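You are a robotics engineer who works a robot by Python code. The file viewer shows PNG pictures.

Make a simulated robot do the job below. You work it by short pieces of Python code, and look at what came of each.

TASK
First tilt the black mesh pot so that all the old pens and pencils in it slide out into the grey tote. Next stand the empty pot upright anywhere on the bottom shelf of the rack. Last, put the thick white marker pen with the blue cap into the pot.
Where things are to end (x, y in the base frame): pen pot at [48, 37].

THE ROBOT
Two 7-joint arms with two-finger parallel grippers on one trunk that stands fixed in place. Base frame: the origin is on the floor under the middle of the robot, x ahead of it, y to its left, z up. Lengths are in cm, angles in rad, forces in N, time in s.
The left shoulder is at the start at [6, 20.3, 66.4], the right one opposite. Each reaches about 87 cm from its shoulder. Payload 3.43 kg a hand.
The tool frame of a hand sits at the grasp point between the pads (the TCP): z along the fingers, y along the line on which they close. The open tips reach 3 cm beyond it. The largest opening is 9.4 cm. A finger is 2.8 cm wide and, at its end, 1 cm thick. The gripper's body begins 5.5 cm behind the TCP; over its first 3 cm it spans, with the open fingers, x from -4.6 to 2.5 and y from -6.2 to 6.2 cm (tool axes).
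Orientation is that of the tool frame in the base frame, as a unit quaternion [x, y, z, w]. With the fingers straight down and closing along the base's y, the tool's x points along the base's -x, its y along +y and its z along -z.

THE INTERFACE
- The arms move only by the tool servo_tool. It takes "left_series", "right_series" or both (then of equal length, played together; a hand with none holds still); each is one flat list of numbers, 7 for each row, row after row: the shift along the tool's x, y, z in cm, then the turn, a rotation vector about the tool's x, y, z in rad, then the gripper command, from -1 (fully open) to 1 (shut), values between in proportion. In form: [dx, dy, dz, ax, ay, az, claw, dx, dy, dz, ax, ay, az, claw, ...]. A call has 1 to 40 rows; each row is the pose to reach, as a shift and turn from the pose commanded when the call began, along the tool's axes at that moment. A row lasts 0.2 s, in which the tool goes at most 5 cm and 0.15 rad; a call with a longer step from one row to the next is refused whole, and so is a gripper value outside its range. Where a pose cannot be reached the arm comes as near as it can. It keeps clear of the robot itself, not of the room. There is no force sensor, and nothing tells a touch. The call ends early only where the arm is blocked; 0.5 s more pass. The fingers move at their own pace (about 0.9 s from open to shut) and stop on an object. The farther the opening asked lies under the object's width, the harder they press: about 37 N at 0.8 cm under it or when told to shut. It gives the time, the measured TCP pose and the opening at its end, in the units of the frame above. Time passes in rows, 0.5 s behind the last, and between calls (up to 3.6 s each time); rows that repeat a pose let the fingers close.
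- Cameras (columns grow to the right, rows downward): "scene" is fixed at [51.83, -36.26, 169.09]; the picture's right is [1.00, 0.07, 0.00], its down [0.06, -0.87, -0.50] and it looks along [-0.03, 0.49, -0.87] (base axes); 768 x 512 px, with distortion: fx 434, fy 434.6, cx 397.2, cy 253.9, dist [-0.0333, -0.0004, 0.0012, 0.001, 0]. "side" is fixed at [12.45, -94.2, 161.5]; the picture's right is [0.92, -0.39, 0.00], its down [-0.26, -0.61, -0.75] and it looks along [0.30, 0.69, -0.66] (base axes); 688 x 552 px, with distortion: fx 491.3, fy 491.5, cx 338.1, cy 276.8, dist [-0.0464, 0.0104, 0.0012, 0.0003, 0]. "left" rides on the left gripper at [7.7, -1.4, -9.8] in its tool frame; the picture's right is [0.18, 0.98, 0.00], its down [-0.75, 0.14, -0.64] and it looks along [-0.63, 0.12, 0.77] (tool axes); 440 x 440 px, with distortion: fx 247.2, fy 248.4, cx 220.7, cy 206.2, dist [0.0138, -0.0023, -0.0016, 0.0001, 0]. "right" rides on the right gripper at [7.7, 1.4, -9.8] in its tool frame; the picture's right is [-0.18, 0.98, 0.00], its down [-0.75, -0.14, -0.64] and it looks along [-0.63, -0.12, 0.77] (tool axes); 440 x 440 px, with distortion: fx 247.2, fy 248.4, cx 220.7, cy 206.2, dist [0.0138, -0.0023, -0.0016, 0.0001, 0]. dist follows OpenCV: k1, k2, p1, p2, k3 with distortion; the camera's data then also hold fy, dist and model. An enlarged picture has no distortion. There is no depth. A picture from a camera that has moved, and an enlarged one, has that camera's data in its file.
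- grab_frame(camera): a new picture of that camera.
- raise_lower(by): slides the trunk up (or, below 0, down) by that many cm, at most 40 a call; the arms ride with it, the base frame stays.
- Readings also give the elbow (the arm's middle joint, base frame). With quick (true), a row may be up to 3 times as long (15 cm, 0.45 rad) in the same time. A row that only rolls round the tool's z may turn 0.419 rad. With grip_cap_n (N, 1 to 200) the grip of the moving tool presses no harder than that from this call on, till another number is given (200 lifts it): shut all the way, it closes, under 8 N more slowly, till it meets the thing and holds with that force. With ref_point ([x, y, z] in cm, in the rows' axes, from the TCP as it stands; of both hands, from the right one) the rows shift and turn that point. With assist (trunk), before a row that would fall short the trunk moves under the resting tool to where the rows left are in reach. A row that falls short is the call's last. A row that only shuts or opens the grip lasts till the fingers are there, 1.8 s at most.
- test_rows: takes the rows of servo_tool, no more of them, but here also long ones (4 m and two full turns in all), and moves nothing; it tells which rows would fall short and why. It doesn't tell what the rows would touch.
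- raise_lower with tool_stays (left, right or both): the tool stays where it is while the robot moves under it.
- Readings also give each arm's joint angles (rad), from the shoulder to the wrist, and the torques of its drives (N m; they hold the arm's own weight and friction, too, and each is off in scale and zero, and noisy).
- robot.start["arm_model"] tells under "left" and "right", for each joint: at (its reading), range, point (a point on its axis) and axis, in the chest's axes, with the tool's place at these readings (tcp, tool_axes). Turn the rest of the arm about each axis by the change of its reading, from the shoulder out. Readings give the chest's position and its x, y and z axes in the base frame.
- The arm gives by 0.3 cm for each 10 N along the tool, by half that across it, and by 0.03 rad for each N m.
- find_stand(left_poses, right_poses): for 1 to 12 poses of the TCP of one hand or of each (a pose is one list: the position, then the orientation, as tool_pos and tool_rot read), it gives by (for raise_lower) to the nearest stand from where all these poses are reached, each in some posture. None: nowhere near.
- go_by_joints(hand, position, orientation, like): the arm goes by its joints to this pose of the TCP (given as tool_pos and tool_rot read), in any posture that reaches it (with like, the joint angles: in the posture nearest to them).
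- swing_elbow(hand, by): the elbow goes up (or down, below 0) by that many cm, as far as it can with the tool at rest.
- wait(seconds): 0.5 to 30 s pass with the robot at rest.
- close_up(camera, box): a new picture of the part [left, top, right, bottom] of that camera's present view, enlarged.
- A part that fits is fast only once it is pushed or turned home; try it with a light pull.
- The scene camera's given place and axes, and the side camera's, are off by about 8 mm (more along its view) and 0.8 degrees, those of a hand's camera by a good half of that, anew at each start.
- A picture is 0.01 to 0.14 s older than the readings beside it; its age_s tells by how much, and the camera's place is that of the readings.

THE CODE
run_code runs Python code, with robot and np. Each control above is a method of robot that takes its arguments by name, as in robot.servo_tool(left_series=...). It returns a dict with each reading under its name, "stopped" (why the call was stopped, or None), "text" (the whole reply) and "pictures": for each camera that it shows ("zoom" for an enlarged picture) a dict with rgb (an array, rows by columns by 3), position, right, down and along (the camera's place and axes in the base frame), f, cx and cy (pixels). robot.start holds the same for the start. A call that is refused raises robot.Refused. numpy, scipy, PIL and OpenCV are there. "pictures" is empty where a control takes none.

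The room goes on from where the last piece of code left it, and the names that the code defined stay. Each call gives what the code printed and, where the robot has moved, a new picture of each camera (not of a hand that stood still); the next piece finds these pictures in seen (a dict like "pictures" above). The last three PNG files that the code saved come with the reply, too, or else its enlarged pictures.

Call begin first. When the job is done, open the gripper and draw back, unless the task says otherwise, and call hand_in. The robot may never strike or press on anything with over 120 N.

Request:
begin()

```text
The code runs in /workdir/runs/start0.
clock: 0.0
left_tool_pos: [26.5, 36.64, 95.24]
left_tool_rot: [0.001, 1.0, -0.001, -0.001]
left_opening: 9.42
left_joint angles: [0.949, -0.379, 0.545, 1.358, -0.136, 1.962, -0.485]
left_joint torques: [-1.38, -5.23, 1.05, -5.7, -0.04, 0.01, -0.03]
left_elbow: [1.56, 23.13, 100.46]
right_tool_pos: [30.98, 4.0, 95.32]
right_tool_rot: [0.0, 1.0, 0.0, 0.0]
right_opening: 9.4
right_joint angles: [-1.269, 0.394, -0.414, 1.07, -0.077, 1.976, 0.841]
right_joint torques: [-1.92, -6.61, -0.65, -5.93, 0.09, -0.02, 0.0]
right_elbow: [12.24, -16.68, 100.15]
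trunk travel left (down, up): [-21.9, 3.1]
chest position: [0.15, 0.1, 66.36]
chest axes: [[1.0, 0.0, -0.0012], [0.0, 1.0, -0.0009], [0.0012, 0.0009, 1.0]]
at 0 s; pictures: scene, right, left, side
```

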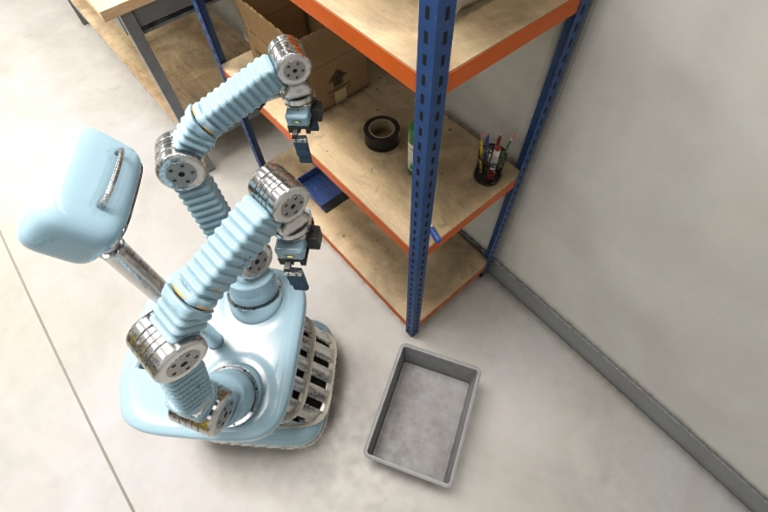

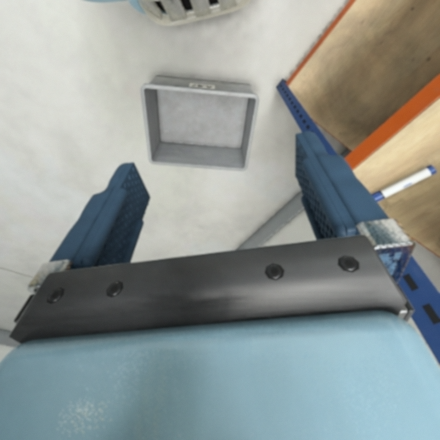

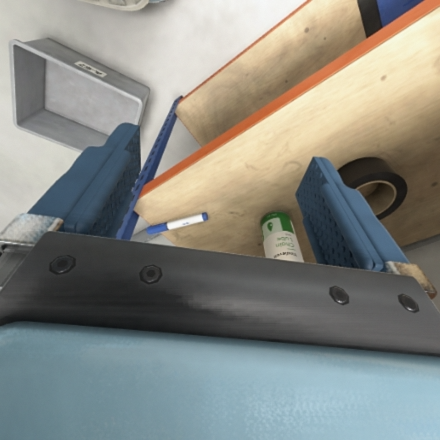

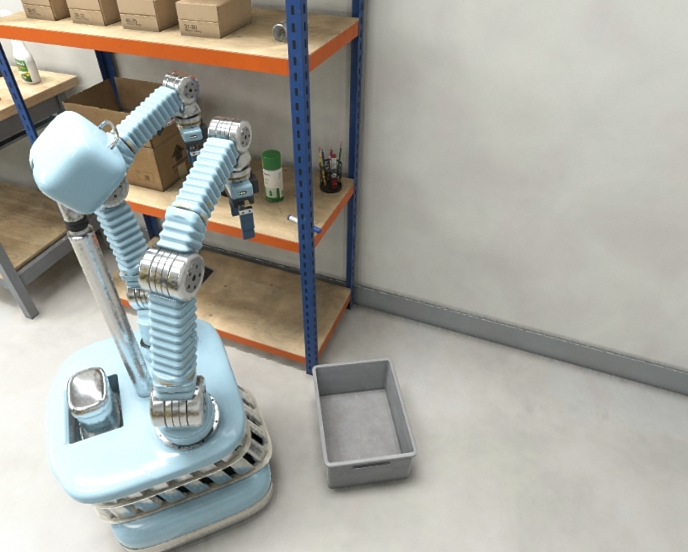

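```python
import json
print(robot.start.keys())
print(json.dumps(robot.start["arm_model"],default=str))
for k,v in robot.start['pictures'].items():
    print(k,{a:b for a,b in v.items() if a!='rgb'})
from PIL import Image
def save(p,name): Image.fromarray(np.asarray(p['rgb']).astype('uint8')).save(name)
r=robot.close_up(camera='scene',box=[400,110,560,260]); save(r['pictures']['zoom'],'a.png'); z1=r['pictures']['zoom']
print(r['text'])
r=robot.close_up(camera='side',box=[240,120,380,260]); save(r['pictures']['zoom'],'b.png'); z2=r['pictures']['zoom']
print({a:b for a,b in z2.items() if a!='rgb'}, z2['rgb'].shape)
```

```text
dict_keys(['stopped', 'text', 'clock', 'left_tool_pos', 'left_tool_rot', 'left_opening', 'left_joint angles', 'left_joint torques', 'left_elbow', 'right_tool_pos', 'right_tool_rot', 'right_opening', 'right_joint angles', 'right_joint torques', 'right_elbow', 'trunk travel left (down, up)', 'chest position', 'chest axes', 'pictures', 'arm_model'])
{"left": {"at": [0.94928, -0.37856, 0.54384, 1.35787, -0.13579, 1.96158, -0.48433], "range": [[-2.25147, 2.25147], [-1.46608, 2.05949], [-2.56563, 2.56563], [0.03491, 2.56563], [-2.86234, 2.86234], [-2.00713, 2.00713], [-3.00197, 3.00197]], "point": [[5.94, 14.68, -15.08], [5.92, 20.22, 0.13], [3.7, 20.59, 10.18], [1.72, 23.02, 34.28], [8.56, 27.17, 41.49], [26.18, 36.44, 49.73], [26.19, 36.45, 42.73]], "axis": [[-0.0011, 0.3421, 0.9397], [-0.8128, 0.5471, -0.2001], [0.2163, -0.0354, -0.9757], [-0.4156, 0.9009, -0.1249], [-0.8178, -0.4303, -0.3822], [-0.4657, 0.8849, 0.0002], [-0.0012, -0.0009, 1.0]], "slides": [false, false, false, false, false, false, false], "tcp": [26.2, 36.46, 29.23], "tool_axes": [[-1.0, 0.0, -0.0012], [0.0, 1.0, 0.0009], [0.0012, 0.0009, -1.0]]}, "right": {"at": [-1.26851, 0.39427, -0.41364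, 1.07006, -0.07627, 1.97501, 0.84142], "range": [[-2.25147, 2.25147], [-1.46608, 2.05949], [-2.56563, 2.56563], [0.03491, 2.56563], [-2.86234, 2.86234], [-2.00713, 2.00713], [-3.00197, 3.00197]], "point": [[5.94, -14.78, -15.11], [5.92, -20.34, 0.09], [7.09, -20.06, 10.32], [12.13, -16.62, 33.84], [17.58, -10.92, 41.19], [30.76, 3.84, 49.7], [30.77, 3.85, 42.7]], "axis": [[0.0011, 0.3438, -0.9391], [-0.9548, 0.2796, 0.1012], [0.1132, 0.027, 0.9932], [-0.7638, 0.6417, 0.0696], [0.6118, 0.6853, 0.3949], [-0.7459, 0.6661, -0.0004], [0.0015, 0.001, -1.0]], "slides": [false, false, false, false, false, false, false], "tcp": [30.79, 3.86, 29.2], "tool_axes": [[-1.0, -0.0005, -0.0015], [-0.0005, 1.0, 0.001], [0.0015, 0.001, -1.0]]}}
scene {'position': array([ 51.83, -36.26, 169.09]), 'right': array([0.9976, 0.0695, 0.    ]), 'down': array([ 0.0604, -0.8668, -0.4951]), 'along': array([-0.0344,  0.4939, -0.8689]), 'f': 434.0, 'cx': 397.2, 'cy': 253.9, 'fy': 434.6, 'dist': array([-0.0333, -0.0004,  0.0012,  0.001 ,  0.    ]), 'model': 'radial', 'age_s': 0.093}
right {'position': array([ 23.39,   5.61, 105.14]), 'right': array([ 1.851e-01,  9.827e-01, -9.000e-04]), 'down': array([ 0.7535, -0.1414,  0.642 ]), 'along': array([ 0.6308, -0.1195, -0.7667]), 'f': 247.2, 'cx': 220.7, 'cy': 206.2, 'fy': 248.4, 'dist': array([ 0.0138, -0.0023, -0.0016,  0.0001,  0.    ]), 'model': 'radial', 'age_s': 0.021}
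left {'position': array([ 18.77,  34.99, 104.91]), 'right': array([-1.850e-01,  9.827e-01, -5.000e-04]), 'down': array([0.753 , 0.1422, 0.6425]), 'along': array([ 0.6315,  0.1185, -0.7663]), 'f': 247.2, 'cx': 220.7, 'cy': 206.2, 'fy': 248.4, 'dist': array([ 0.0138, -0.0023, -0.0016,  0.0001,  0.    ]), 'model': 'radial', 'age_s': 0.04}
side {'position': array([ 12.45, -94.2 , 161.5 ]), 'right': array([ 0.9189, -0.3946,  0.    ]), 'down': array([-0.2614, -0.6086, -0.7492]), 'along': array([ 0.2956,  0.6884, -0.6624]), 'f': 491.3, 'cx': 338.1, 'cy': 276.8, 'fy': 491.5, 'dist': array([-0.0464,  0.0104,  0.0012,  0.0003,  0.    ]), 'model': 'radial', 'age_s': 0.075}
3.39 times; it has an f, cx and cy of its own
{'position': array([ 12.45, -94.2 , 161.5 ]), 'right': array([ 0.9189, -0.3946,  0.    ]), 'down': array([-0.2614, -0.6086, -0.7492]), 'along': array([ 0.2956,  0.6884, -0.6624]), 'f': 1905.9, 'cx': 453.9, 'cy': 612.8, 'age_s': 0.075} (548, 688, 3)
at 0 s; pictures: a.png, b.png
```

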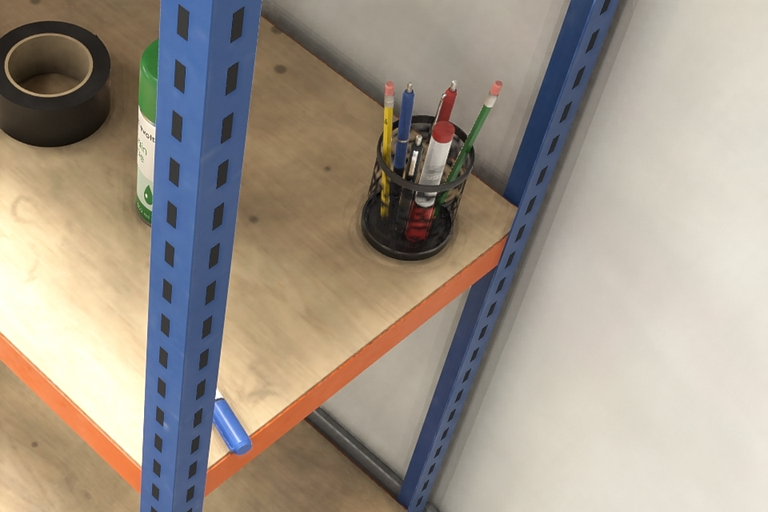

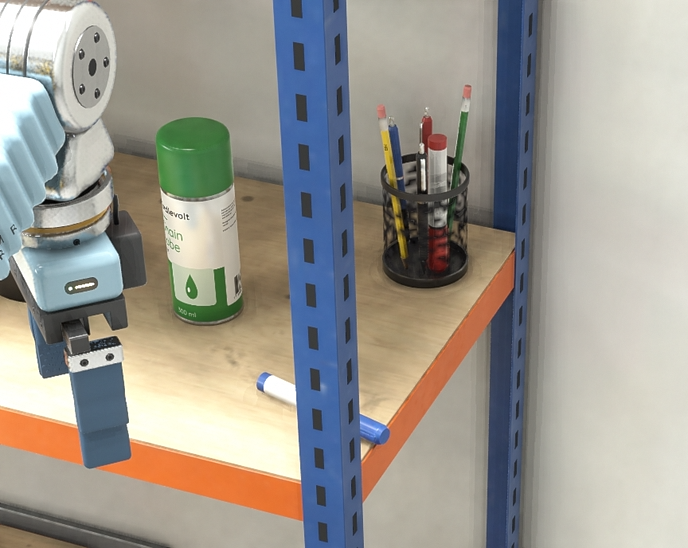

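```python
import cv2
from scipy.spatial.transform import Rotation as Rot
np.set_printoptions(precision=2,suppress=True)
def ray(p,u,v):
    fy=p.get('fy',p['f'])
    K=np.array([[p['f'],0,p['cx']],[0,fy,p['cy']],[0,0,1.]])
    if 'dist' in p:
        x,y=cv2.undistortPoints(np.array([[[u,v]]],float),K,np.array(p['dist'],float))[0,0]
    else: x,y=(u-p['cx'])/p['f'],(v-p['cy'])/fy
    d=x*np.array(p['right'])+y*np.array(p['down'])+np.array(p['along'])
    return np.array(p['position'],float),d/np.linalg.norm(d)
def onz(p,u,v,z):
    o,d=ray(p,u,v); return o+d*(z-o[2])/d[2]
def tri(*obs):
    A=np.zeros((3,3));b=np.zeros(3);rs=[]
    for p,u,v in obs:
        o,d=ray(p,u,v);M=np.eye(3)-np.outer(d,d);A+=M;b+=M@o;rs.append((o,M))
    X=np.linalg.solve(A,b)
    return X,[round(float(np.linalg.norm(M@(X-o))),2) for o,M in rs]
def proj(p,X):
    X=np.atleast_2d(np.array(X,float))-np.array(p['position'])
    c=np.stack([X@p['right'],X@p['down'],X@p['along']],1)
    K=np.array([[p['f'],0,p['cx']],[0,p.get('fy',p['f']),p['cy']],[0,0,1.]])
    return cv2.projectPoints(c,np.zeros(3),np.zeros(3),K,np.array(p.get('dist',np.zeros(5)),float))[0][:,0]
def zoom(cam,box,name):
    r=robot.close_up(camera=cam,box=box); p=r['pictures']['zoom']; save(p,name); return p
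S0=robot.start['pictures']
z3=zoom('scene',[340,220,540,500],'a.png')
z4=zoom('side',[260,260,460,500],'b.png')
z5=zoom('scene',[220,40,460,280],'c.png')
print('pot red marker top',tri((z1,443,127),(z2,437,139)))
print('green eraser',tri((z1,498,84),(z2,467,88)))
print('yellow eraser',tri((z1,389,85),(z2,381,108)))
print('marker cap end',tri((z1,243,448),(z2,385,436)))
print('pot rim',tri((z1,425,153),(z2,425,176)))
print('shelf corner back',tri((z1,517,208),(z2,514,234)))
```

```text
pot red marker top (array([73.63, 51.4 , 79.1 ]), [0.31, 0.31])
green eraser (array([77.35, 53.03, 82.6 ]), [0.37, 0.37])
yellow eraser (array([68.58, 52.11, 82.78]), [0.35, 0.35])
marker cap end (array([58.72, 27.25, 66.37]), [0.41, 0.41])
pot rim (array([72.89, 52.35, 75.03]), [0.4, 0.4])
shelf corner back (array([83.5 , 55.65, 64.82]), [0.23, 0.23])
at 0 s; pictures: a.png, b.png, c.png
```

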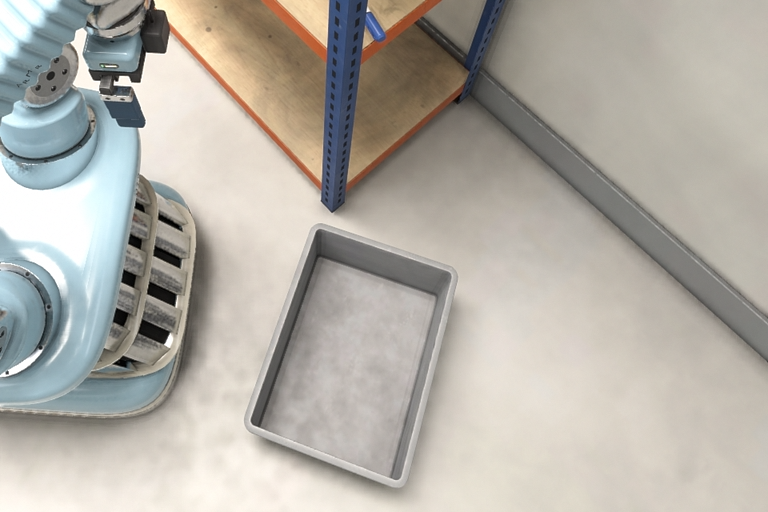

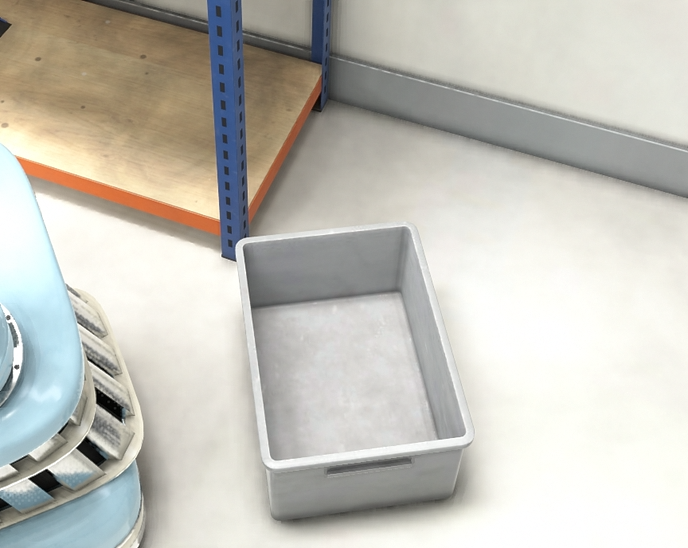

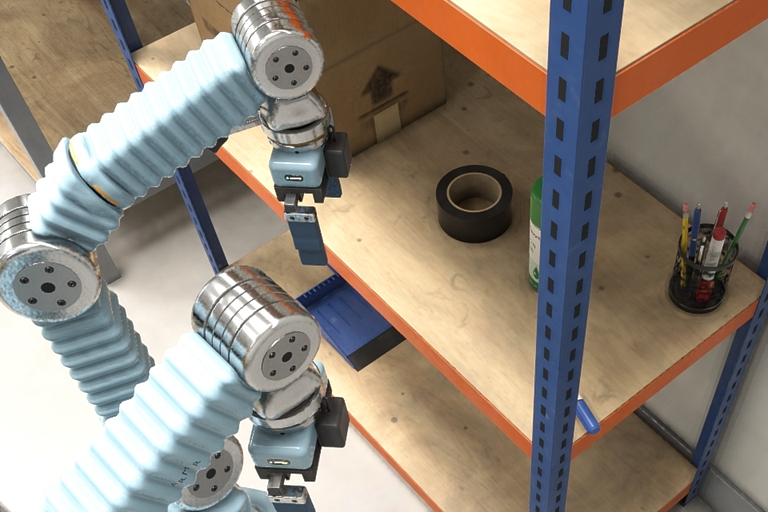

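```python
print('tote NL',tri((z3,316,225),(z4,238,240)))
print('tote NR',tri((z3,457,269),(z4,414,224)))
print('tote SR',tri((z3,403,487),(z4,473,441)))
print('tote SL',tri((z3,246,428),(z4,265,468)))
print('tote floor NL',tri((z3,319,257),(z4,251,307)))
print('tote floor NR',tri((z3,436,295),(z4,400,291)))
print('post foot',tri((z3,332,212),(z4,235,262)))
print('bottom shelf back corner',tri((z3,469,72),(z4,321,65)))
for nm,p,u,v,z in [('bs front edge',z3,170,25,10),('bs front edge',z3,321,182,10),('bs side',z3,347,187,10),('bs side',z3,469,72,10),
 ('s bs front',z4,20,158,10),('s bs front',z4,219,220,10),('s side',z4,249,208,10),('s side',z4,321,65,10)]:
    print(nm,onz(p,u,v,z))
for nm,p,u,v in [('ms front',z5,218,147),('ms front',z5,330,250),('ms front',z5,530,438),('ms side',z5,570,441),('ms side',z5,758,301),('back',z5,610,162),('back',z5,762,283),('leftcorner',z5,135,65),
  ('side front',z2,0,410),('side front',z2,301,483),('side side',z2,363,461),('side side',z2,514,252),('back',z2,120,153),('back',z2,514,234),
  ('pot base',z1,408,229),('pot base',z2,425,265),('can base',z2,208,303),('marker tail',z2,260,384)]:
    print(nm,onz(p,u,v,65))
Sc,Sd=S0['scene'],S0['side']
print('top shelf front',tri((Sc,416,73),(Sd,289,60)))
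print('top shelf back',tri((Sc,579,0),(Sd,358,22)))
print('marker tail', tri((z2,260,382),(S0['left'],207,216),(S0['right'],435,169)))
print('marker cap end', tri((z1,243,448),(z2,385,436)))
print('tape',onz(z5,474,190,70))
```

```text
tote NL (array([49.74, 13.54, 16.76]), [0.87, 0.87])
tote NR (array([78.34,  7.04, 14.5 ]), [0.42, 0.42])
tote SR (array([ 67.7 , -31.35,  15.31]), [0.74, 0.74])
tote SL (array([ 39.48, -23.89,  15.64]), [1.08, 1.08])
tote floor NL (array([50.78, 11.84, -0.07]), [0.77, 0.77])
tote floor NR (array([76.36,  5.72, -1.57]), [0.6, 0.6])
post foot (array([52.65, 23.28, -2.51]), [1.28, 1.28])
bottom shelf back corner (array([83.5 , 55.88,  7.29]), [0.54, 0.54])
bs front edge [12.47 61.94 10.  ]
bs front edge [50.89 24.76 10.  ]
bs side [56.49 24.02 10.  ]
bs side [83.41 54.01 10.  ]
s bs front [20.8  52.53 10.  ]
s bs front [49.29 24.53 10.  ]
s side [55.06 24.97 10.  ]
s side [81.84 53.59 10.  ]
ms front [-3.22 77.54 65.  ]
ms front [18.62 56.86 65.  ]
ms front [50.57 26.   65.  ]
ms side [55.88 25.91 65.  ]
ms side [82.32 51.47 65.  ]
back [60.46 78.52 65.  ]
back [83.13 54.91 65.  ]
leftcorner [-22.2  96.6  65. ]
side front [29.77 46.1  65.  ]
side front [50.28 26.   65.  ]
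side side [56.09 26.79 65.  ]
side side [81.79 52.46 65.  ]
back [52.06 86.99 65.  ]
back [83.21 55.56 65.  ]
pot base [73.58 52.16 65.  ]
pot base [72.91 53.66 65.  ]
can base [51.64 55.42 65.  ]
marker tail [51.81 40.93 65.  ]
top shelf front (array([ 50.56,  24.72, 122.35]), [0.15, 0.15])
top shelf back (array([ 80.22,  47.92, 122.87]), [0.35, 0.35])
marker tail (array([51.89, 38.01, 67.84]), [1.06, 0.57, 0.82])
marker cap end (array([58.72, 27.25, 66.37]), [0.41, 0.41])
tape [39.79 65.66 70.  ]
at 0 s; pictures: none, as the robot has not moved
```

```python
AM=robot.start['arm_model']
state=dict(robot.start)
def upd(r):
    for k,v in r.items():
        if k not in('pictures','text'): state[k]=v
    return r
def fk(hand,q,chest=None,axes=None):
    m=AM[hand]; R=np.eye(3); t=np.zeros(3); pts=[];axs=[]
    for i in range(7):
        p=R@np.array(m['point'][i])+t; a=R@np.array(m['axis'][i]); a/=np.linalg.norm(a)
        pts.append(p);axs.append(a)
        Ri=Rot.from_rotvec(a*(q[i]-m['at'][i])).as_matrix()
        R=Ri@R; t=Ri@(t-p)+p
    tcp=R@np.array(m['tcp'])+t; Rt=R@np.array(m['tool_axes']).T
    C=np.array(state['chest position'] if chest is None else chest); A=np.array(state['chest axes'] if axes is None else axes).T
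    return A@tcp+C,A@Rt,np.array(pts)@A.T+C,np.array(axs)@A.T
def ik(hand,P,Rm,q0,chest=None,it=100,qref=None):
    q=np.array(q0,float); rg=np.array(AM[hand]['range'])
    for _ in range(it):
        p,R,pts,axs=fk(hand,q,chest)
        e=np.r_[(P-p)/30,Rot.from_matrix(Rm@R.T).as_rotvec()]
        if np.linalg.norm(e)<1e-4: break
        J=np.vstack([np.cross(axs,p-pts).T/30,axs.T])
        Ji=J.T@np.linalg.inv(J@J.T+1e-3*np.eye(6))
        dq=Ji@e
        n=np.abs(dq).max()
        if n>0.2:dq*=0.2/n
        q=np.clip(q+dq,rg[:,0]+0.02,rg[:,1]-0.02)
    return q,np.linalg.norm(e)
def orient(head,pitch,roll=0):
    # heading, pitch-down (deg); roll 0: camera (tool +x) on top
    h,p=np.radians([head,pitch])
    z=np.array([np.cos(h)*np.cos(p),np.sin(h)*np.cos(p),-np.sin(p)])
    x=np.array([np.cos(h)*np.sin(p),np.sin(h)*np.sin(p),np.cos(p)])
    y=np.cross(z,x)
    return np.stack([x,y,z],1)@Rot.from_rotvec([0,0,np.radians(roll)]).as_matrix()
def pose(hand):
    return np.array(state[hand+'_tool_pos'],float),Rot.from_quat(state[hand+'_tool_rot']).as_matrix()
def quat(R): return [float(x) for x in Rot.from_matrix(R).as_quat()]
def row(hand,P,R,g,base=None):
    p0,R0=pose(hand) if base is None else base
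    return [float(x) for x in np.r_[R0.T@(np.array(P)-p0),Rot.from_matrix(R0.T@R).as_rotvec(),g]]
print(fk('left',state['left_joint angles'])[:3])
for pit in (15,30,45):
  for h in (30,45,55):
    print(pit,h,robot.find_stand(left_poses=[[48,37,16]+quat(orient(h,pit))])['text'])
print(robot.find_stand(left_poses=[[73,52,71]+quat(orient(30,20))])['text'])
r=robot.test_rows(left_series=row('left',[30,33,80],orient(30,30),-1)); print(r)
# base outline
for u,v,z in [(196,230,20),(185,330,20),(150,405,8),(140,170,45),(120,330,45)]:
    print(onz(z3,u,v,z))
```

```text
(array([26.39, 36.54, 95.54]), array([[-1.,  0., -0.],
       [ 0.,  1.,  0.],
       [ 0.,  0., -1.]]), array([[  6.07,  14.77,  51.26],
       [  6.07,  20.32,  66.46],
       [  3.86,  20.7 ,  76.52],
       [  1.9 ,  23.14, 100.62],
       [  8.75,  27.28, 107.82],
       [ 26.39,  36.53, 116.04],
       [ 26.39,  36.54, 109.04]]))
15 30 by: 0.0
15 45 by: 0.0
15 55 by: -10.0
30 30 by: 0.0
30 45 by: 0.0
30 55 by: 0.0
45 30 by: 0.0
45 45 by: 0.0
45 55 by: 0.0
by: 0.0
{'stopped': None, 'text': 'every row is in reach', 'every row is in reach': '', 'pictures': {}}
[27.28  9.37 20.  ]
[27.87 -9.38 20.  ]
[ 21.33 -21.21   8.  ]
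[20.55 11.35 45.  ]
[ 22.03 -14.57  45.  ]
at 0 s; pictures: scene, side
```

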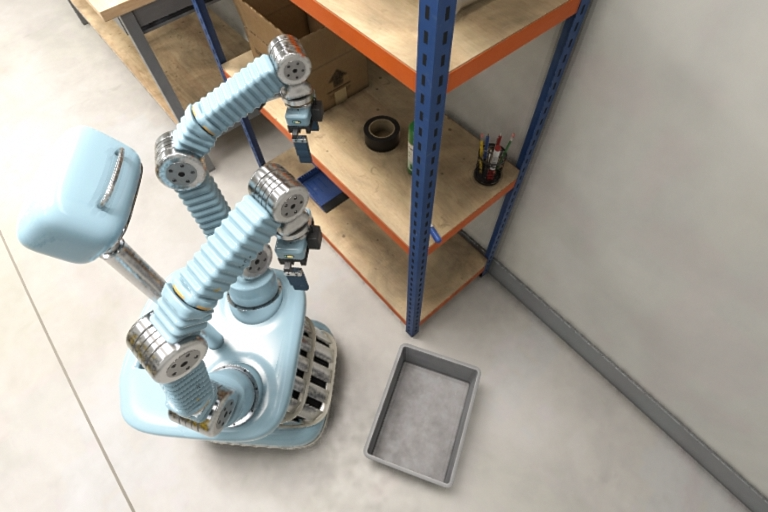

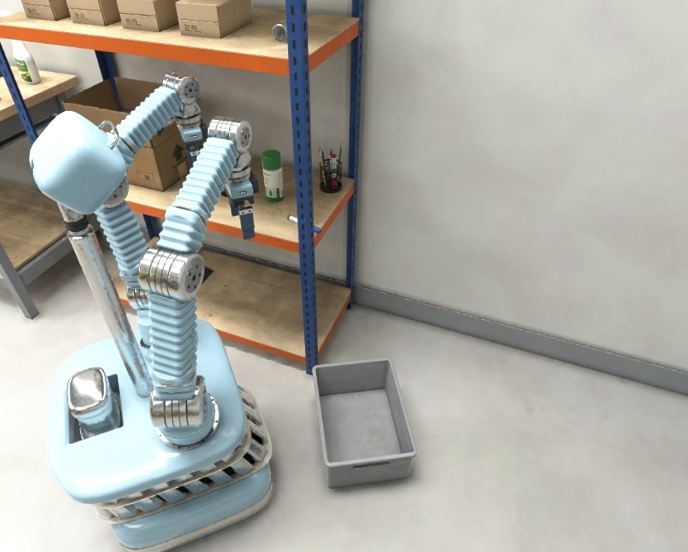

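```python
z6=zoom('side',[20,290,300,552],'a.png')
z7=zoom('scene',[260,170,350,300],'b.png')
z8=zoom('scene',[460,120,530,195],'c.png')
```

```text
at 0 s; pictures: a.png, b.png, c.png
```

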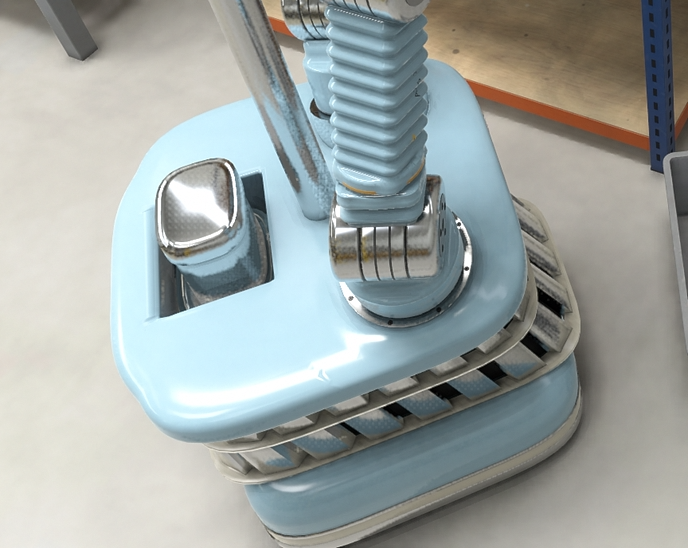

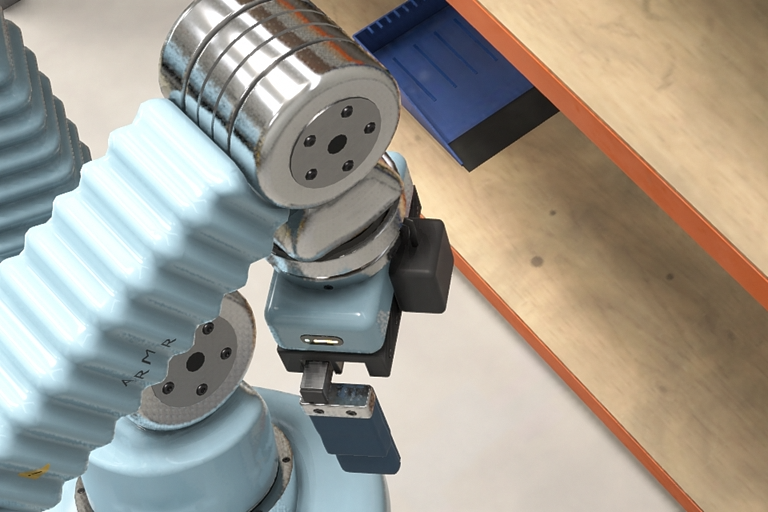

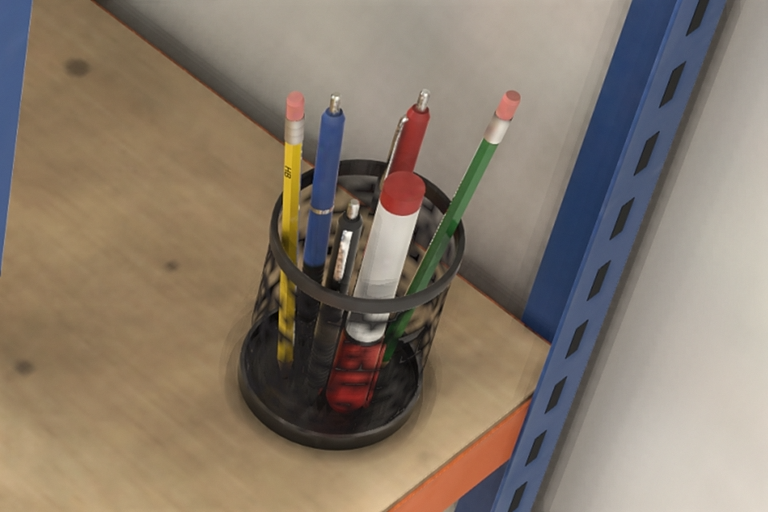

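```python
from scipy.spatial.transform import Slerp
GR={'left':-1,'right':-1}
def path(hand,wps,step=3.5,astep=0.11,start=None):
    p,R=pose(hand) if start is None else start
    out=[]
    for P,Rm in wps:
        P=np.array(P,float)
        rv=Rot.from_matrix(R.T@Rm).as_rotvec()
        n=max(1,int(np.ceil(max(np.linalg.norm(P-p)/step,np.linalg.norm(rv)/astep))))
        for i in range(1,n+1):
            out.append((p+(P-p)*i/n,R@Rot.from_rotvec(rv*i/n).as_matrix()))
        p,R=P,Rm
    return out
def show(hand):
    p,R=pose(hand)
    print(hand,'tcp',p,'z',R[:,2],'x',R[:,0],'open',state[hand+'_opening'],'\n  q',np.array(state[hand+'_joint angles']),'elbow',state[hand+'_elbow'],'chest',state['chest position'],'\n  tq',state[hand+'_joint torques'])
def play(hand,ps,g=None,test=True,**kw):
    if g is not None: GR[hand]=g
    for k in range(0,len(ps),40):
        rows=sum([row(hand,P,R,GR[hand]) for P,R in ps[k:k+40]],[])
        if test:
            t=robot.test_rows(**{hand+'_series':rows})
            if 'every row is in reach' not in t['text']:
                print('TEST:',t['text']); return False
        r=upd(robot.servo_tool(**{hand+'_series':rows},**kw))
        if r['stopped']:
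            print('STOPPED',r['stopped'],r['text']); show(hand); return False
    show(hand); return True
def move(hand,wps,step=3.5,astep=0.11,g=None,**kw):
    return play(hand,path(hand,wps,step,astep),g,**kw)
def Rz(d): return Rot.from_euler('z',d,degrees=True).as_matrix()
print('box corner',tri((z7,444,311),(z2,145,284)))
print('finger tip R', tri((z7,399,470),(z2,130,459)), tri((z7,345,471),(z2,86,468)))
p,R=pose('right')
wps=[([38,-12,94],Rz(-20)@R),([35,-32,92],Rz(-55)@R),([20,-50,88],Rz(-95)@R),([2,-55,86],Rz(-125)@R)]
q=state['right_joint angles']
for P,Rm in path('right',wps)[::4]:
    q,e=ik('right',P,Rm,q); print(P,q,round(e,3),fk('right',q)[2][3])
move('right',wps)
```

```text
box corner (array([ 34.58,   2.98, 100.74]), [0.45, 0.45])
finger tip R (array([31.46, -1.05, 91.45]), [0.48, 0.48]) (array([28.75, -1.36, 91.73]), [0.57, 0.57])
[32.15  1.33 95.1 ] [-1.25  0.34 -0.44  1.13 -0.1   1.95  0.85] 0.0 [ 12.16 -18.32 100.38]
[36.83 -9.33 94.22] [-1.14  0.21 -0.55  1.22 -0.19  1.93  0.83] 0.0 [ 12.11 -23.42 100.3 ]
[ 36.5 -22.   93. ] [-1.11 -0.   -0.66  1.35 -0.34  1.93  1.  ] 0.0 [  9.32 -30.63  99.22]
[ 32.86 -34.57  91.43] [-1.05 -0.25 -0.7   1.43 -0.53  1.99  1.24] 0.0 [  5.24 -37.63  96.27]
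[ 24.29 -44.86  89.14] [-0.58 -0.45 -0.5   1.52 -0.62  1.99  1.32] 0.0 [ -2.91 -38.87  94.09]
[ 14.   -51.67  87.33] [-0.29 -0.6  -0.5   1.54 -0.69  1.99  1.35] 0.0 [ -9.59 -36.71  92.44]
[  2. -55.  86.] [-0.05 -0.74 -0.56  1.51 -0.76  1.99  1.34] 0.0 [-14.6  -32.43  91.27]
right tcp [  2.   -55.38  86.25] z [ 0.  0. -1.] x [0.57 0.82 0.  ] open 9.4 
  q [ 0.24 -0.61 -0.59  1.48 -0.59  1.85  1.13] elbow [-10.85, -29.05, 95.27] chest [0.02, -0.09, 66.27] 
  tq [2.36, 4.12, 3.22, -5.51, 0.07, 0.07, -0.01]
at 6 s; pictures: scene, right, side
```

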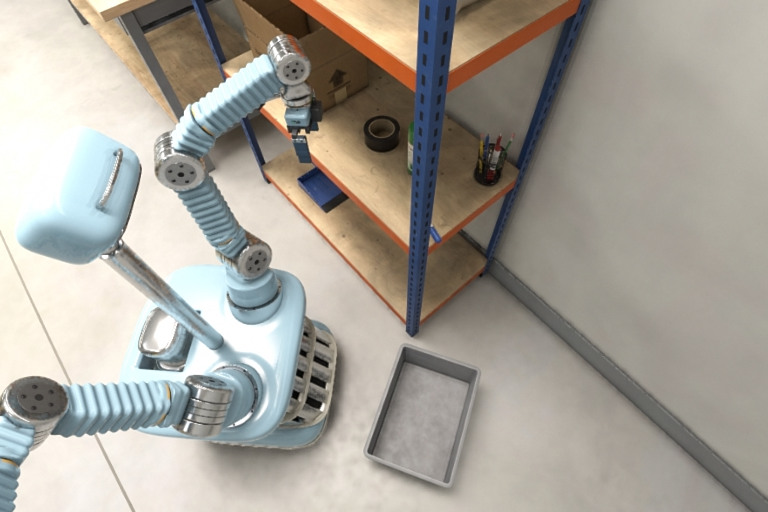

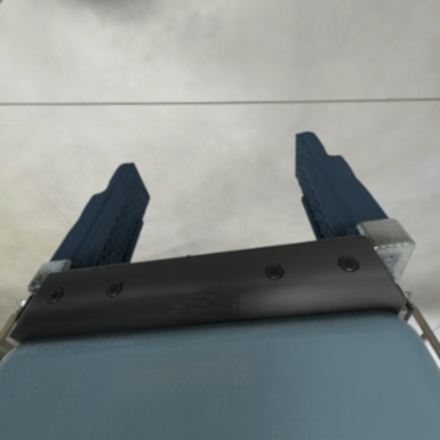

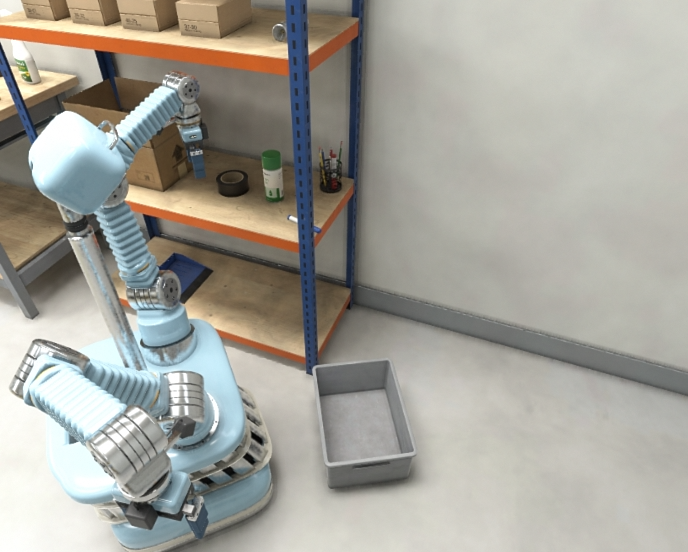

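```python
C0=np.array([53.3,23.0]); ea=np.array([-0.715,0.699]); ed=np.array([0.699,0.715])
def ad(P): 
    P=np.asarray(P); return np.stack([(P[...,:2]-C0)@ea,(P[...,:2]-C0)@ed,P[...,2]],-1)
# obstacles in rack frame (lo,hi)
OBS={'postF':([-0.5,-0.5,0],[4.5,4.5,200]),'postB':([-0.5,40,0],[4.5,46,200]),
 'bot':([0,0,4],[110,45,10]),'mid':([0,0,60],[110,45,66]),'top':([0,0,117],[110,45,124]),
 'can':([19.5,18,65],[27,26,86]),'tape':([34,15,65],[46,27,71]),'box':([60,2,65],[105,42,95]),'floor':([-300,-300,-5],[300,300,0])}
def sdbox(X,lo,hi):
    d=np.maximum(np.array(lo)-X,X-np.array(hi)); return np.linalg.norm(np.maximum(d,0),axis=-1)+np.minimum(d.max(-1),0)
def armpts(hand,q,chest=None):
    p,R,pts,axs=fk(hand,q,chest); L=[]
    for t in np.linspace(0,1,6): L.append(('upper',pts[1]+(pts[3]-pts[1])*t,6))
    for s in(-2.5,2.5): L.append(('elbow',pts[3]+axs[3]*s,6.5))
    for t in np.linspace(0,1,7): L.append(('fore',pts[3]+(pts[5]-pts[3])*t,5))
    for s in(-2,2): L.append(('wrist',pts[5]+axs[5]*s,5.3))
    L.append(('flange',p+R@[0,0,-14],5))
    for y in(-4,0,4): L.append(('body',p+R@[0,y,-8],2.8))
    L.append(('bbox',p+R@[-3,0,-7.5],2.2)); L.append(('cam',p+R@[7.7,-1.4 if hand=='left' else 1.4,-9.8],2))
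    for y in(-5.2,5.2):
        for z in(-4,-1,2): L.append(('fing',p+R@[0,y,z],1.3))
    return L
def clear(hand,q,chest=None,n=3,skip=()):
    L=[l for l in armpts(hand,q,chest) if l[0] not in skip]; X=ad(np.array([l[1] for l in L])); r=np.array([l[2] for l in L]); res=[]
    for k,(lo,hi) in OBS.items():
        d=sdbox(X,lo,hi)-r; i=d.argmin(); res.append((round(float(d[i]),1),k,L[i][0]))
    return sorted(res)[:n]
def sim(hand,ps,q=None,chest=None,every=3,skip=()):
    q=state[hand+'_joint angles'] if q is None else q
    for i,(P,Rm) in enumerate(ps):
        q,e=ik(hand,P,Rm,q,chest)
        if i%every==0 or i==len(ps)-1: print(i,P,q,'e%.2f'%e,'el',fk(hand,q,chest)[2][3].round(0),clear(hand,q,chest,2,skip))
    return q
wps=[([30,32,88],orient(15,65,180)),([42,34.5,82],orient(30,30,180))]
ps=path('left',wps); sim('left',ps)
play('left',ps)
```

```text
0 [27.09 35.55 93.8 ] [ 0.94 -0.45  0.51  1.48 -0.08  1.82 -0.44] e0.00 el [  0.  21. 100.] [(5.2, 'top', 'wrist'), (19.4, 'postF', 'wrist')]
3 [29.27 32.89 89.45] [ 0.91 -0.64  0.45  1.8   0.06  1.42 -0.31] e0.00 el [-4. 16. 99.] [(12.0, 'top', 'wrist'), (17.5, 'postF', 'fing')]
6 [33.43 32.71 86.29] [ 0.93 -0.74  0.49  2.03  0.13  1.   -0.22] e0.00 el [-5. 13. 98.] [(12.4, 'postF', 'fing'), (16.8, 'top', 'wrist')]
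9 [38.57 33.79 83.71] [ 1.02 -0.75  0.61  2.21  0.18  0.54 -0.12] e0.00 el [-3. 11. 98.] [(7.2, 'postF', 'fing'), (15.2, 'mid', 'fing')]
11 [42.  34.5 82. ] [ 1.14 -0.74  0.76  2.31  0.22  0.2  -0.04] e0.00 el [-1. 10. 99.] [(4.8, 'postF', 'fing'), (13.3, 'can', 'fing')]
left tcp [41.93 34.52 82.3 ] z [ 0.75  0.44 -0.5 ] x [-0.43 -0.25 -0.87] open 9.42 
  q [ 1.13 -0.74  0.75  2.3   0.19  0.21 -0.01] elbow [-0.83, 10.49, 98.42] chest [0.02, -0.12, 66.26] 
  tq [-1.08, 0.15, -1.09, -7.54, -0.07, -0.98, 0.0]
at 10 s; pictures: scene, left, side
```

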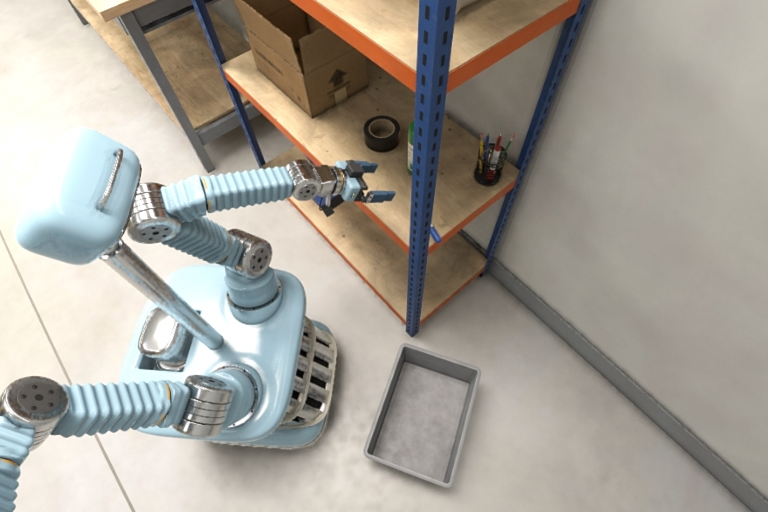

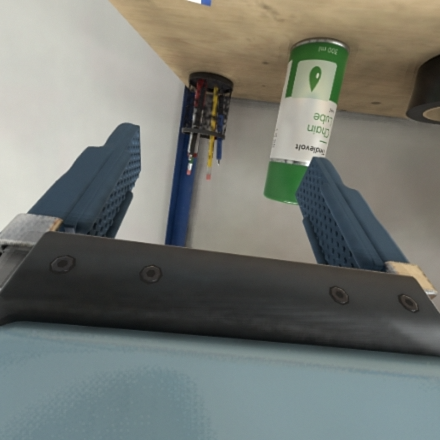

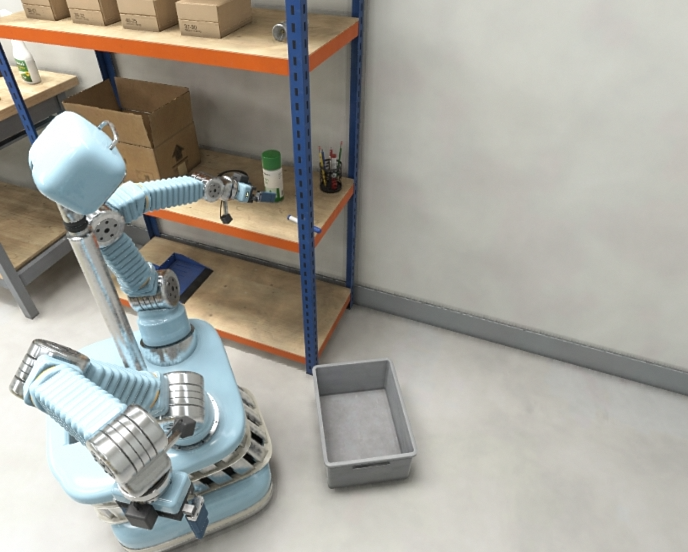

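```python
V1=dict(seen); PO1=pose('left')
h1a=zoom('scene',[320,150,410,215],'a.png')
h1b=zoom('side',[200,160,290,232],'b.png')
h1c=zoom('left',[150,50,290,190],'c.png')
p,R=PO1
for loc in [(1.4,5.7,3),(-1.4,5.7,3),(-1.4,4.7,3),(-1.4,-4.7,3),(-1.4,-5.7,3),(1.4,-5.7,3),(7.7,-1.4,-9.8),(0,0,-20.5)]:
    X=p+R@np.array(loc); print(loc,X,proj(h1a,X)[0],proj(h1b,X)[0])
```

```text
(1.4, 5.7, 3) [40.7  40.4  79.58] [468.44 147.93] [402.14 220.5 ]
(-1.4, 5.7, 3) [41.91 41.11 82.01] [503.14  85.53] [418.83 155.91]
(-1.4, 4.7, 3) [42.41 40.24 82.01] [515.84 105.97] [436.28 163.24]
(-1.4, -4.7, 3) [47.15 32.12 82.02] [640.27 306.25] [605.43 234.26]
(-1.4, -5.7, 3) [47.65 31.25 82.02] [654.06 328.46] [623.98 242.05]
(1.4, -5.7, 3) [46.44 30.55 79.59] [615.33 389.77] [605.68 308.39]
(7.7, -1.4, -9.8) [31.98 27.1  80.53] [156.48 433.52] [274.55 413.02]
(0, 0, -20.5) [26.58 25.59 92.54] [-88.27 217.81] [ 90.76 188.78]
at 10 s; pictures: a.png, b.png, c.png
```

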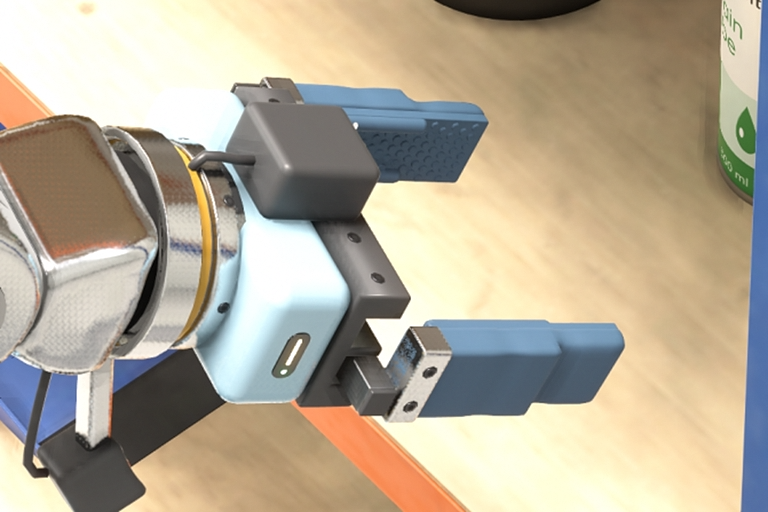

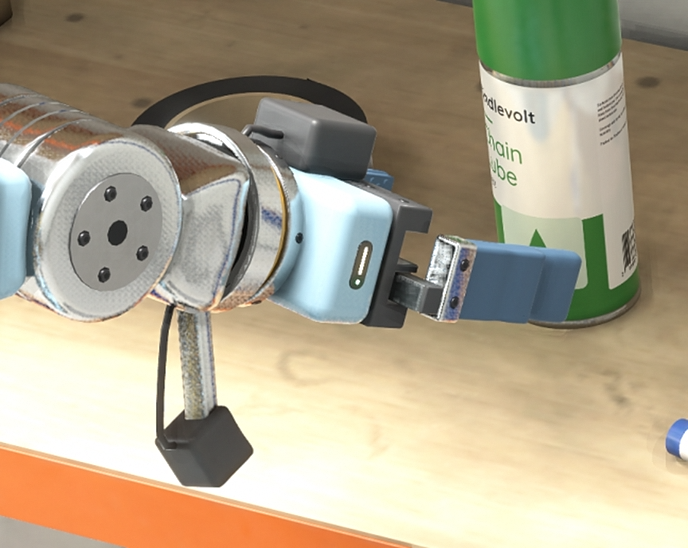

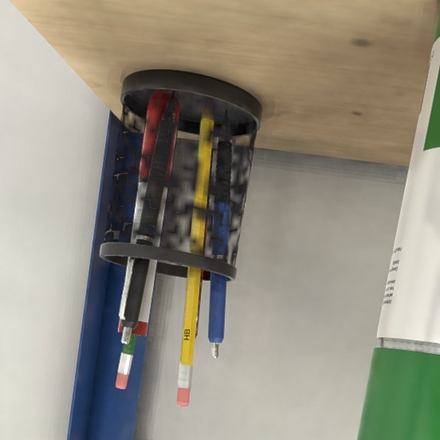

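```python
from scipy.optimize import least_squares
CAMS=['scene','side','left','right']
cal=np.zeros((4,6))
def fix(p,cam,c=None):
    c=(cal if c is None else c)[CAMS.index(cam)]
    M=np.stack([p['right'],p['down'],p['along']],1)
    M2=M@Rot.from_rotvec(c[3:]).as_matrix()
    q={k:v for k,v in p.items() if k!='rgb'}
    q['position']=np.array(p['position'])+M@c[:3]; q['right'],q['down'],q['along']=M2.T
    return q
OB=[] # (pointname or xyz, cam, pic, u, v, sigma_native_px)
F0={'scene':434,'side':491.3,'left':247.2,'right':247.2}
def ob(n,cam,p,u,v,s=0.4): OB.append((n,cam,{k:x for k,x in p.items() if k!='rgb'},u,v,s*p['f']/F0[cam]))
def T(po,loc): return po[0]+po[1]@np.array(loc,float)
POr=(np.array(robot.start['right_tool_pos']),Rot.from_quat(robot.start['right_tool_rot']).as_matrix())
ob(T(PO1,(-1.3,-5.6,2.9)),'scene',h1a,622,337,.6); ob(T(PO1,(1.3,-5.6,2.9)),'scene',h1a,585,400,.6)
ob(T(PO1,(-1.3,4.7,2.9)),'scene',h1a,487,120,.6); ob(T(PO1,(1.3,4.7,2.9)),'scene',h1a,457,181,.6)
ob(T(PO1,(-1.3,-5.6,2.9)),'side',h1b,581,257,.6); ob(T(PO1,(1.3,-5.6,2.9)),'side',h1b,565,321,.6)
ob(T(POr,(-1.3,-5.6,2.9)),'scene',z7,397,472,.6); ob(T(POr,(1.3,-5.6,2.9)),'scene',z7,345,471,.6)
ob(T(POr,(-1.3,-5.6,2.9)),'side',z2,130,459,.6); ob(T(POr,(1.3,-5.6,2.9)),'side',z2,86,468,.6)
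ob('yel','scene',z8,295,99);ob('yel','side',z2,381,107);ob('yel','left',h1c,183,404)
ob('grn','scene',z8,511,97);ob('grn','side',z2,467,87);ob('grn','left',h1c,121,387)
ob('blu','scene',z8,335,96);ob('blu','side',z2,391,118,.7);ob('blu','left',h1c,216,357)
ob('blk','scene',z8,354,202);ob('blk','side',z2,422,144,.7);ob('blk','left',h1c,126,342)
ob('redm','scene',z8,404,186);ob('redm','side',z2,437,139)
ob('redp','scene',z8,425,92);ob('redp','side',z2,427,108)
ob('tNL','scene',z3,316,225,.8);ob('tNL','side',z4,238,240,.8);ob('tNL','right',S0['right'],257,96,1);ob('tNL','left',S0['left'],143,101,1.5)
ob('tNR','scene',z3,457,269,.8);ob('tNR','side',z4,414,224,.8);ob('tNR','right',S0['right'],248,168,1)
ob('tSR','scene',z3,403,487,.8);ob('tSR','side',z4,473,441,.8);ob('tSR','right',S0['right'],151,164,1);ob('tSR','left',S0['left'],14,124,1.5)
ob('tSL','scene',z3,246,428,.8);ob('tSL','side',z4,265,468,.8);ob('tSL','right',S0['right'],141,85,1);ob('tSL','left',S0['left'],11,41,1.5)
ob('mtail','side',z2,260,382,.6);ob('mtail','left',S0['left'],207,216,1);ob('mtail','right',S0['right'],435,169,1)
ob('mcap','scene',z1,243,448,.6);ob('mcap','side',z2,385,436,.6)
ob('bsb','scene',z3,469,72,.8);ob('bsb','side',z4,321,65,.8)
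ob('msb','scene',z1,517,208,.8);ob('msb','side',z2,514,234,.8)
ob('cam1','scene',h1a,92,476,1);ob('cam1','side',h1b,207,446,1)
def BA(verbose=True):
    global cal,PT
    names=sorted({o[0] for o in OB if isinstance(o[0],str)})
    X0=np.array([tri(*[(o[2],o[3],o[4]) for o in OB if isinstance(o[0],str) and o[0]==n])[0] for n in names])
    sg=np.array([[.5,.5,.9,.01,.01,.01]]*2+[[.28,.28,.45,.0055,.0055,.0055]]*2)
    def f(x):
        c=x[:24].reshape(4,6);X=x[24:].reshape(-1,3);r=[(c/sg).ravel()]
        for n,cam,p,u,v,s in OB:
            P=X[names.index(n)] if isinstance(n,str) else n
            r.append((proj(fix(p,cam,c),P)[0]-[u,v])/s)
        return np.concatenate(r)
    s=least_squares(f,np.r_[cal.ravel(),X0.ravel()],loss='soft_l1',f_scale=2)
    cal=s.x[:24].reshape(4,6);PT=dict(zip(names,s.x[24:].reshape(-1,3)))
    print(np.c_[cal[:,:3],np.degrees(cal[:,3:])])
    r=s.fun[24:].reshape(-1,2)
    print('rms',r.std(),[(o[0] if isinstance(o[0],str) else 'K',o[1],x.round(1)) for o,x in zip(OB,r) if np.abs(x).max()>2])
    if verbose:
        for n in names: print(n,PT[n])
BA()
print('cam housing in tool',PO1[1].T@(PT['cam1']-PO1[0]))
print('pot rim',tri((fix(z8,'scene'),367,235),(fix(z2,'side'),425,176),(fix(h1c,'left'),168,261)))
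print('pot base',tri((fix(z8,'scene'),331,381),(fix(z2,'side'),425,265),(fix(h1c,'left'),192,105)))
```

```text
[[ 0.    0.15 -0.63  0.22  0.32  0.58]
 [ 0.38 -0.19  0.01  0.13  0.47 -0.02]
 [-0.12  0.06  0.08 -0.09 -0.09 -0.08]
 [ 0.05 -0.1  -0.03 -0.07  0.02  0.05]]
rms 0.45552056852878003 []
blk [72.66 48.79 80.75]
blu [72.13 54.79 80.74]
bsb [84.89 55.    8.7 ]
cam1 [30.71 25.91 80.65]
grn [78.5  52.02 83.74]
mcap [59.81 26.65 67.35]
msb [84.74 54.79 65.87]
mtail [53.02 38.32 67.35]
redm [74.89 50.53 80.05]
redp [75.89 55.21 80.73]
tNL [50.83 13.3  17.42]
tNR [79.34  6.66 15.3 ]
tSL [ 40.39 -24.15  17.08]
tSR [ 68.2  -31.89  17.27]
yel [69.87 51.47 83.68]
cam housing in tool [  8.44  -1.79 -11.33]
pot rim (array([74.28, 51.82, 75.7 ]), [0.02, 0.13, 0.15])
pot base (array([74.26, 51.7 , 66.55]), [0.17, 0.14, 0.11])
at 10 s; pictures: none, as the robot has not moved
```

```python
for nm,c,p,u,v in [('ms front','scene',z5,218,147),('ms front','scene',z5,330,250),('ms front','scene',z5,530,438),('ms side','scene',z5,570,441),('ms side','scene',z5,758,301),
  ('side front','side',z2,0,410),('side front','side',z2,301,483),('side side','side',z2,363,461),('side side','side',z2,514,252),('can base','side',z2,208,303),('can base','side',h1b,580,287)]:
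    print(nm,onz(fix(p,c),u,v,66))
for nm,c,p,u,v in [('bs front edge','scene',z3,170,25),('bs front edge','scene',z3,321,182),('bs side','scene',z3,347,187),('bs side','scene',z3,469,72),
 ('s bs front','side',z4,20,158),('s bs front','side',z4,219,220),('s side','side',z4,249,208),('s side','side',z4,321,65)]:
    print(nm,onz(fix(p,c),u,v,9))
print('post edges at shelf',onz(fix(z2,'side'),301,483,66),onz(fix(z2,'side'),363,461,66),onz(fix(z2,'side'),343,497,66))
print('can top',tri((fix(z2,'side'),194,135),(fix(V1['left'],'left'),281,200)))
print('can bot',tri((fix(z2,'side'),208,303),(fix(V1['left'],'left'),320,49)))
L=fix(h1c,'left')
for u,v in [(99,250),(237,273),(121,90),(263,112),(113,170),(249,190)]:
    o,d=ray(L,u,v); c=np.array([74.3,51.8])-o[:2]; dd=d[:2]/np.linalg.norm(d[:2]); print('tangent r',c[0]*dd[1]-c[1]*dd[0], 'z',o[2]+d[2]*(c@dd)/np.linalg.norm(d[:2]))
```

```text
ms front [-1.87 78.07 66.  ]
ms front [19.74 57.07 66.  ]
ms front [51.29 25.81 66.  ]
ms side [56.59 25.65 66.  ]
ms side [83.27 50.91 66.  ]
side front [31.44 44.85 66.  ]
side front [51.73 24.94 66.  ]
side side [57.52 25.74 66.  ]
side side [83.32 51.34 66.  ]
can base [53.25 54.18 66.  ]
can base [53.55 53.81 66.  ]
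bs front edge [13.14 63.74  9.  ]
bs front edge [51.57 25.61  9.  ]
bs side [57.23 24.79  9.  ]
bs side [84.8  54.85  9.  ]
s bs front [23.08 53.58  9.  ]
s bs front [51.67 25.33  9.  ]
s side [57.51 25.77  9.  ]
s side [84.78 54.66  9.  ]
post edges at shelf [51.73 24.94 66.  ] [57.52 25.74 66.  ] [54.23 21.84 66.  ]
can top (array([52.98, 52.16, 83.95]), [0.18, 0.18])
can bot (array([53.28, 53.9 , 65.71]), [0.4, 0.4])
tangent r -4.217711496492786 z 75.6883875530401
tangent r 4.160793815872903 z 75.59962330097092
tangent r -4.167641987891628 z 66.6845065925538
tangent r 4.159988564511327 z 66.33336286163215
tangent r -4.021431933519644 z 71.07616100292859
tangent r 4.077819309932167 z 70.757645733962
at 10 s; pictures: none, as the robot has not moved
```

```python
C0=np.array([54.3,22.6]); ea=np.array([-0.713,0.701]); ed=np.array([0.701,0.713])
OBS['postF']=([-0.5,-0.5,0],[4,4,200]); OBS['bot']=([0,0,4],[110,45,9]); OBS['mid']=([0,0,61],[110,45,66]); OBS['top']=([0,0,118],[110,45,124])
c=ad(np.array([53.2,53.5,0])); print(c); OBS['can']=([c[0]-3.3,c[1]-3.3,66],[c[0]+3.3,c[1]+3.3,85.5])
POT=np.array([74.3,51.8,0]); H=32; hv=np.array([np.cos(np.radians(H)),np.sin(np.radians(H)),0]); Z=np.array([0,0,1.])
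Rg=orient(H,25,180)
wps=[(POT-32*hv+81*Z,Rg),(POT-12*hv+77.5*Z,Rg)]
ps=path('left',wps,step=2.5); q=sim('left',ps,every=2)
sim('left',path('left',[(POT-1.2*hv+73*Z,Rg)],start=ps[-1]),q,every=1)
play('left',ps)
```

```text
[22.45 21.26  0.  ]
0 [43.67 34.63 81.87] [ 1.21 -0.72  0.83  2.29  0.2   0.14  0.01] e0.00 el [ 1. 10. 99.] [(5.2, 'postF', 'fing'), (12.5, 'can', 'fing')]
2 [47.16 34.84 81.  ] [ 1.38 -0.7   1.    2.26  0.23  0.02  0.06] e0.00 el [ 5. 10. 99.] [(2.9, 'postF', 'fing'), (10.0, 'can', 'fing')]
4 [50.93 37.2  80.22] [ 1.57 -0.62  1.15  2.16  0.23 -0.03  0.05] e0.00 el [  9.  12. 100.] [(3.0, 'postF', 'fing'), (5.9, 'can', 'fing')]
6 [54.7  39.55 79.44] [ 1.79 -0.56  1.34  2.05  0.22 -0.05  0.04] e0.00 el [ 13.  15. 100.] [(2.6, 'can', 'fing'), (2.6, 'postF', 'body')]
8 [58.47 41.91 78.67] [ 2.04 -0.54  1.54  1.92  0.21 -0.05  0.04] e0.00 el [17. 17. 99.] [(2.1, 'can', 'fing'), (3.6, 'postF', 'body')]
10 [62.24 44.26 77.89] [ 2.23 -0.54  1.75  1.77  0.18 -0.03  0.07] e0.12 el [20. 19. 98.] [(1.0, 'postF', 'wrist'), (4.9, 'can', 'body')]
11 [64.12 45.44 77.5 ] [ 2.23 -0.55  1.82  1.72  0.11 -0.02  0.14] e0.34 el [20. 18. 98.] [(-2.0, 'postF', 'wrist'), (9.0, 'can', 'body')]
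0 [66.41 46.87 76.38] [ 2.23 -0.56  1.9   1.68 -0.1  -0.03  0.33] e0.57 el [20. 18. 98.] [(-4.2, 'postF', 'wrist'), (9.9, 'mid', 'cam')]
1 [68.7  48.3  75.25] [ 2.23 -0.58  1.95  1.64 -0.45 -0.05  0.69] e0.77 el [21. 17. 97.] [(-5.2, 'postF', 'flange'), (10.5, 'mid', 'cam')]
2 [70.99 49.73 74.12] [ 2.23 -0.75  1.8   1.57 -1.24 -0.2   1.64] e0.86 el [23. 13. 95.] [(-6.0, 'postF', 'wrist'), (10.5, 'mid', 'cam')]
3 [73.28 51.16 73.  ] [ 2.23 -1.    1.57  1.51 -1.24 -0.44  1.9 ] e0.97 el [27.  7. 91.] [(-5.7, 'postF', 'wrist'), (11.2, 'mid', 'cam')]
left tcp [64.07 45.49 77.56] z [ 0.77  0.48 -0.42] x [-0.36 -0.23 -0.91] open 9.42 
  q [ 0.67  0.29  0.61  1.7  -1.85  0.62  1.57] elbow [17.45, 37.47, 94.06] chest [0.07, -0.07, 66.22] 
  tq [-4.59, -16.09, 4.38, -6.31, -0.7, -0.07, 0.0]
at 15 s; pictures: scene, left, side
```

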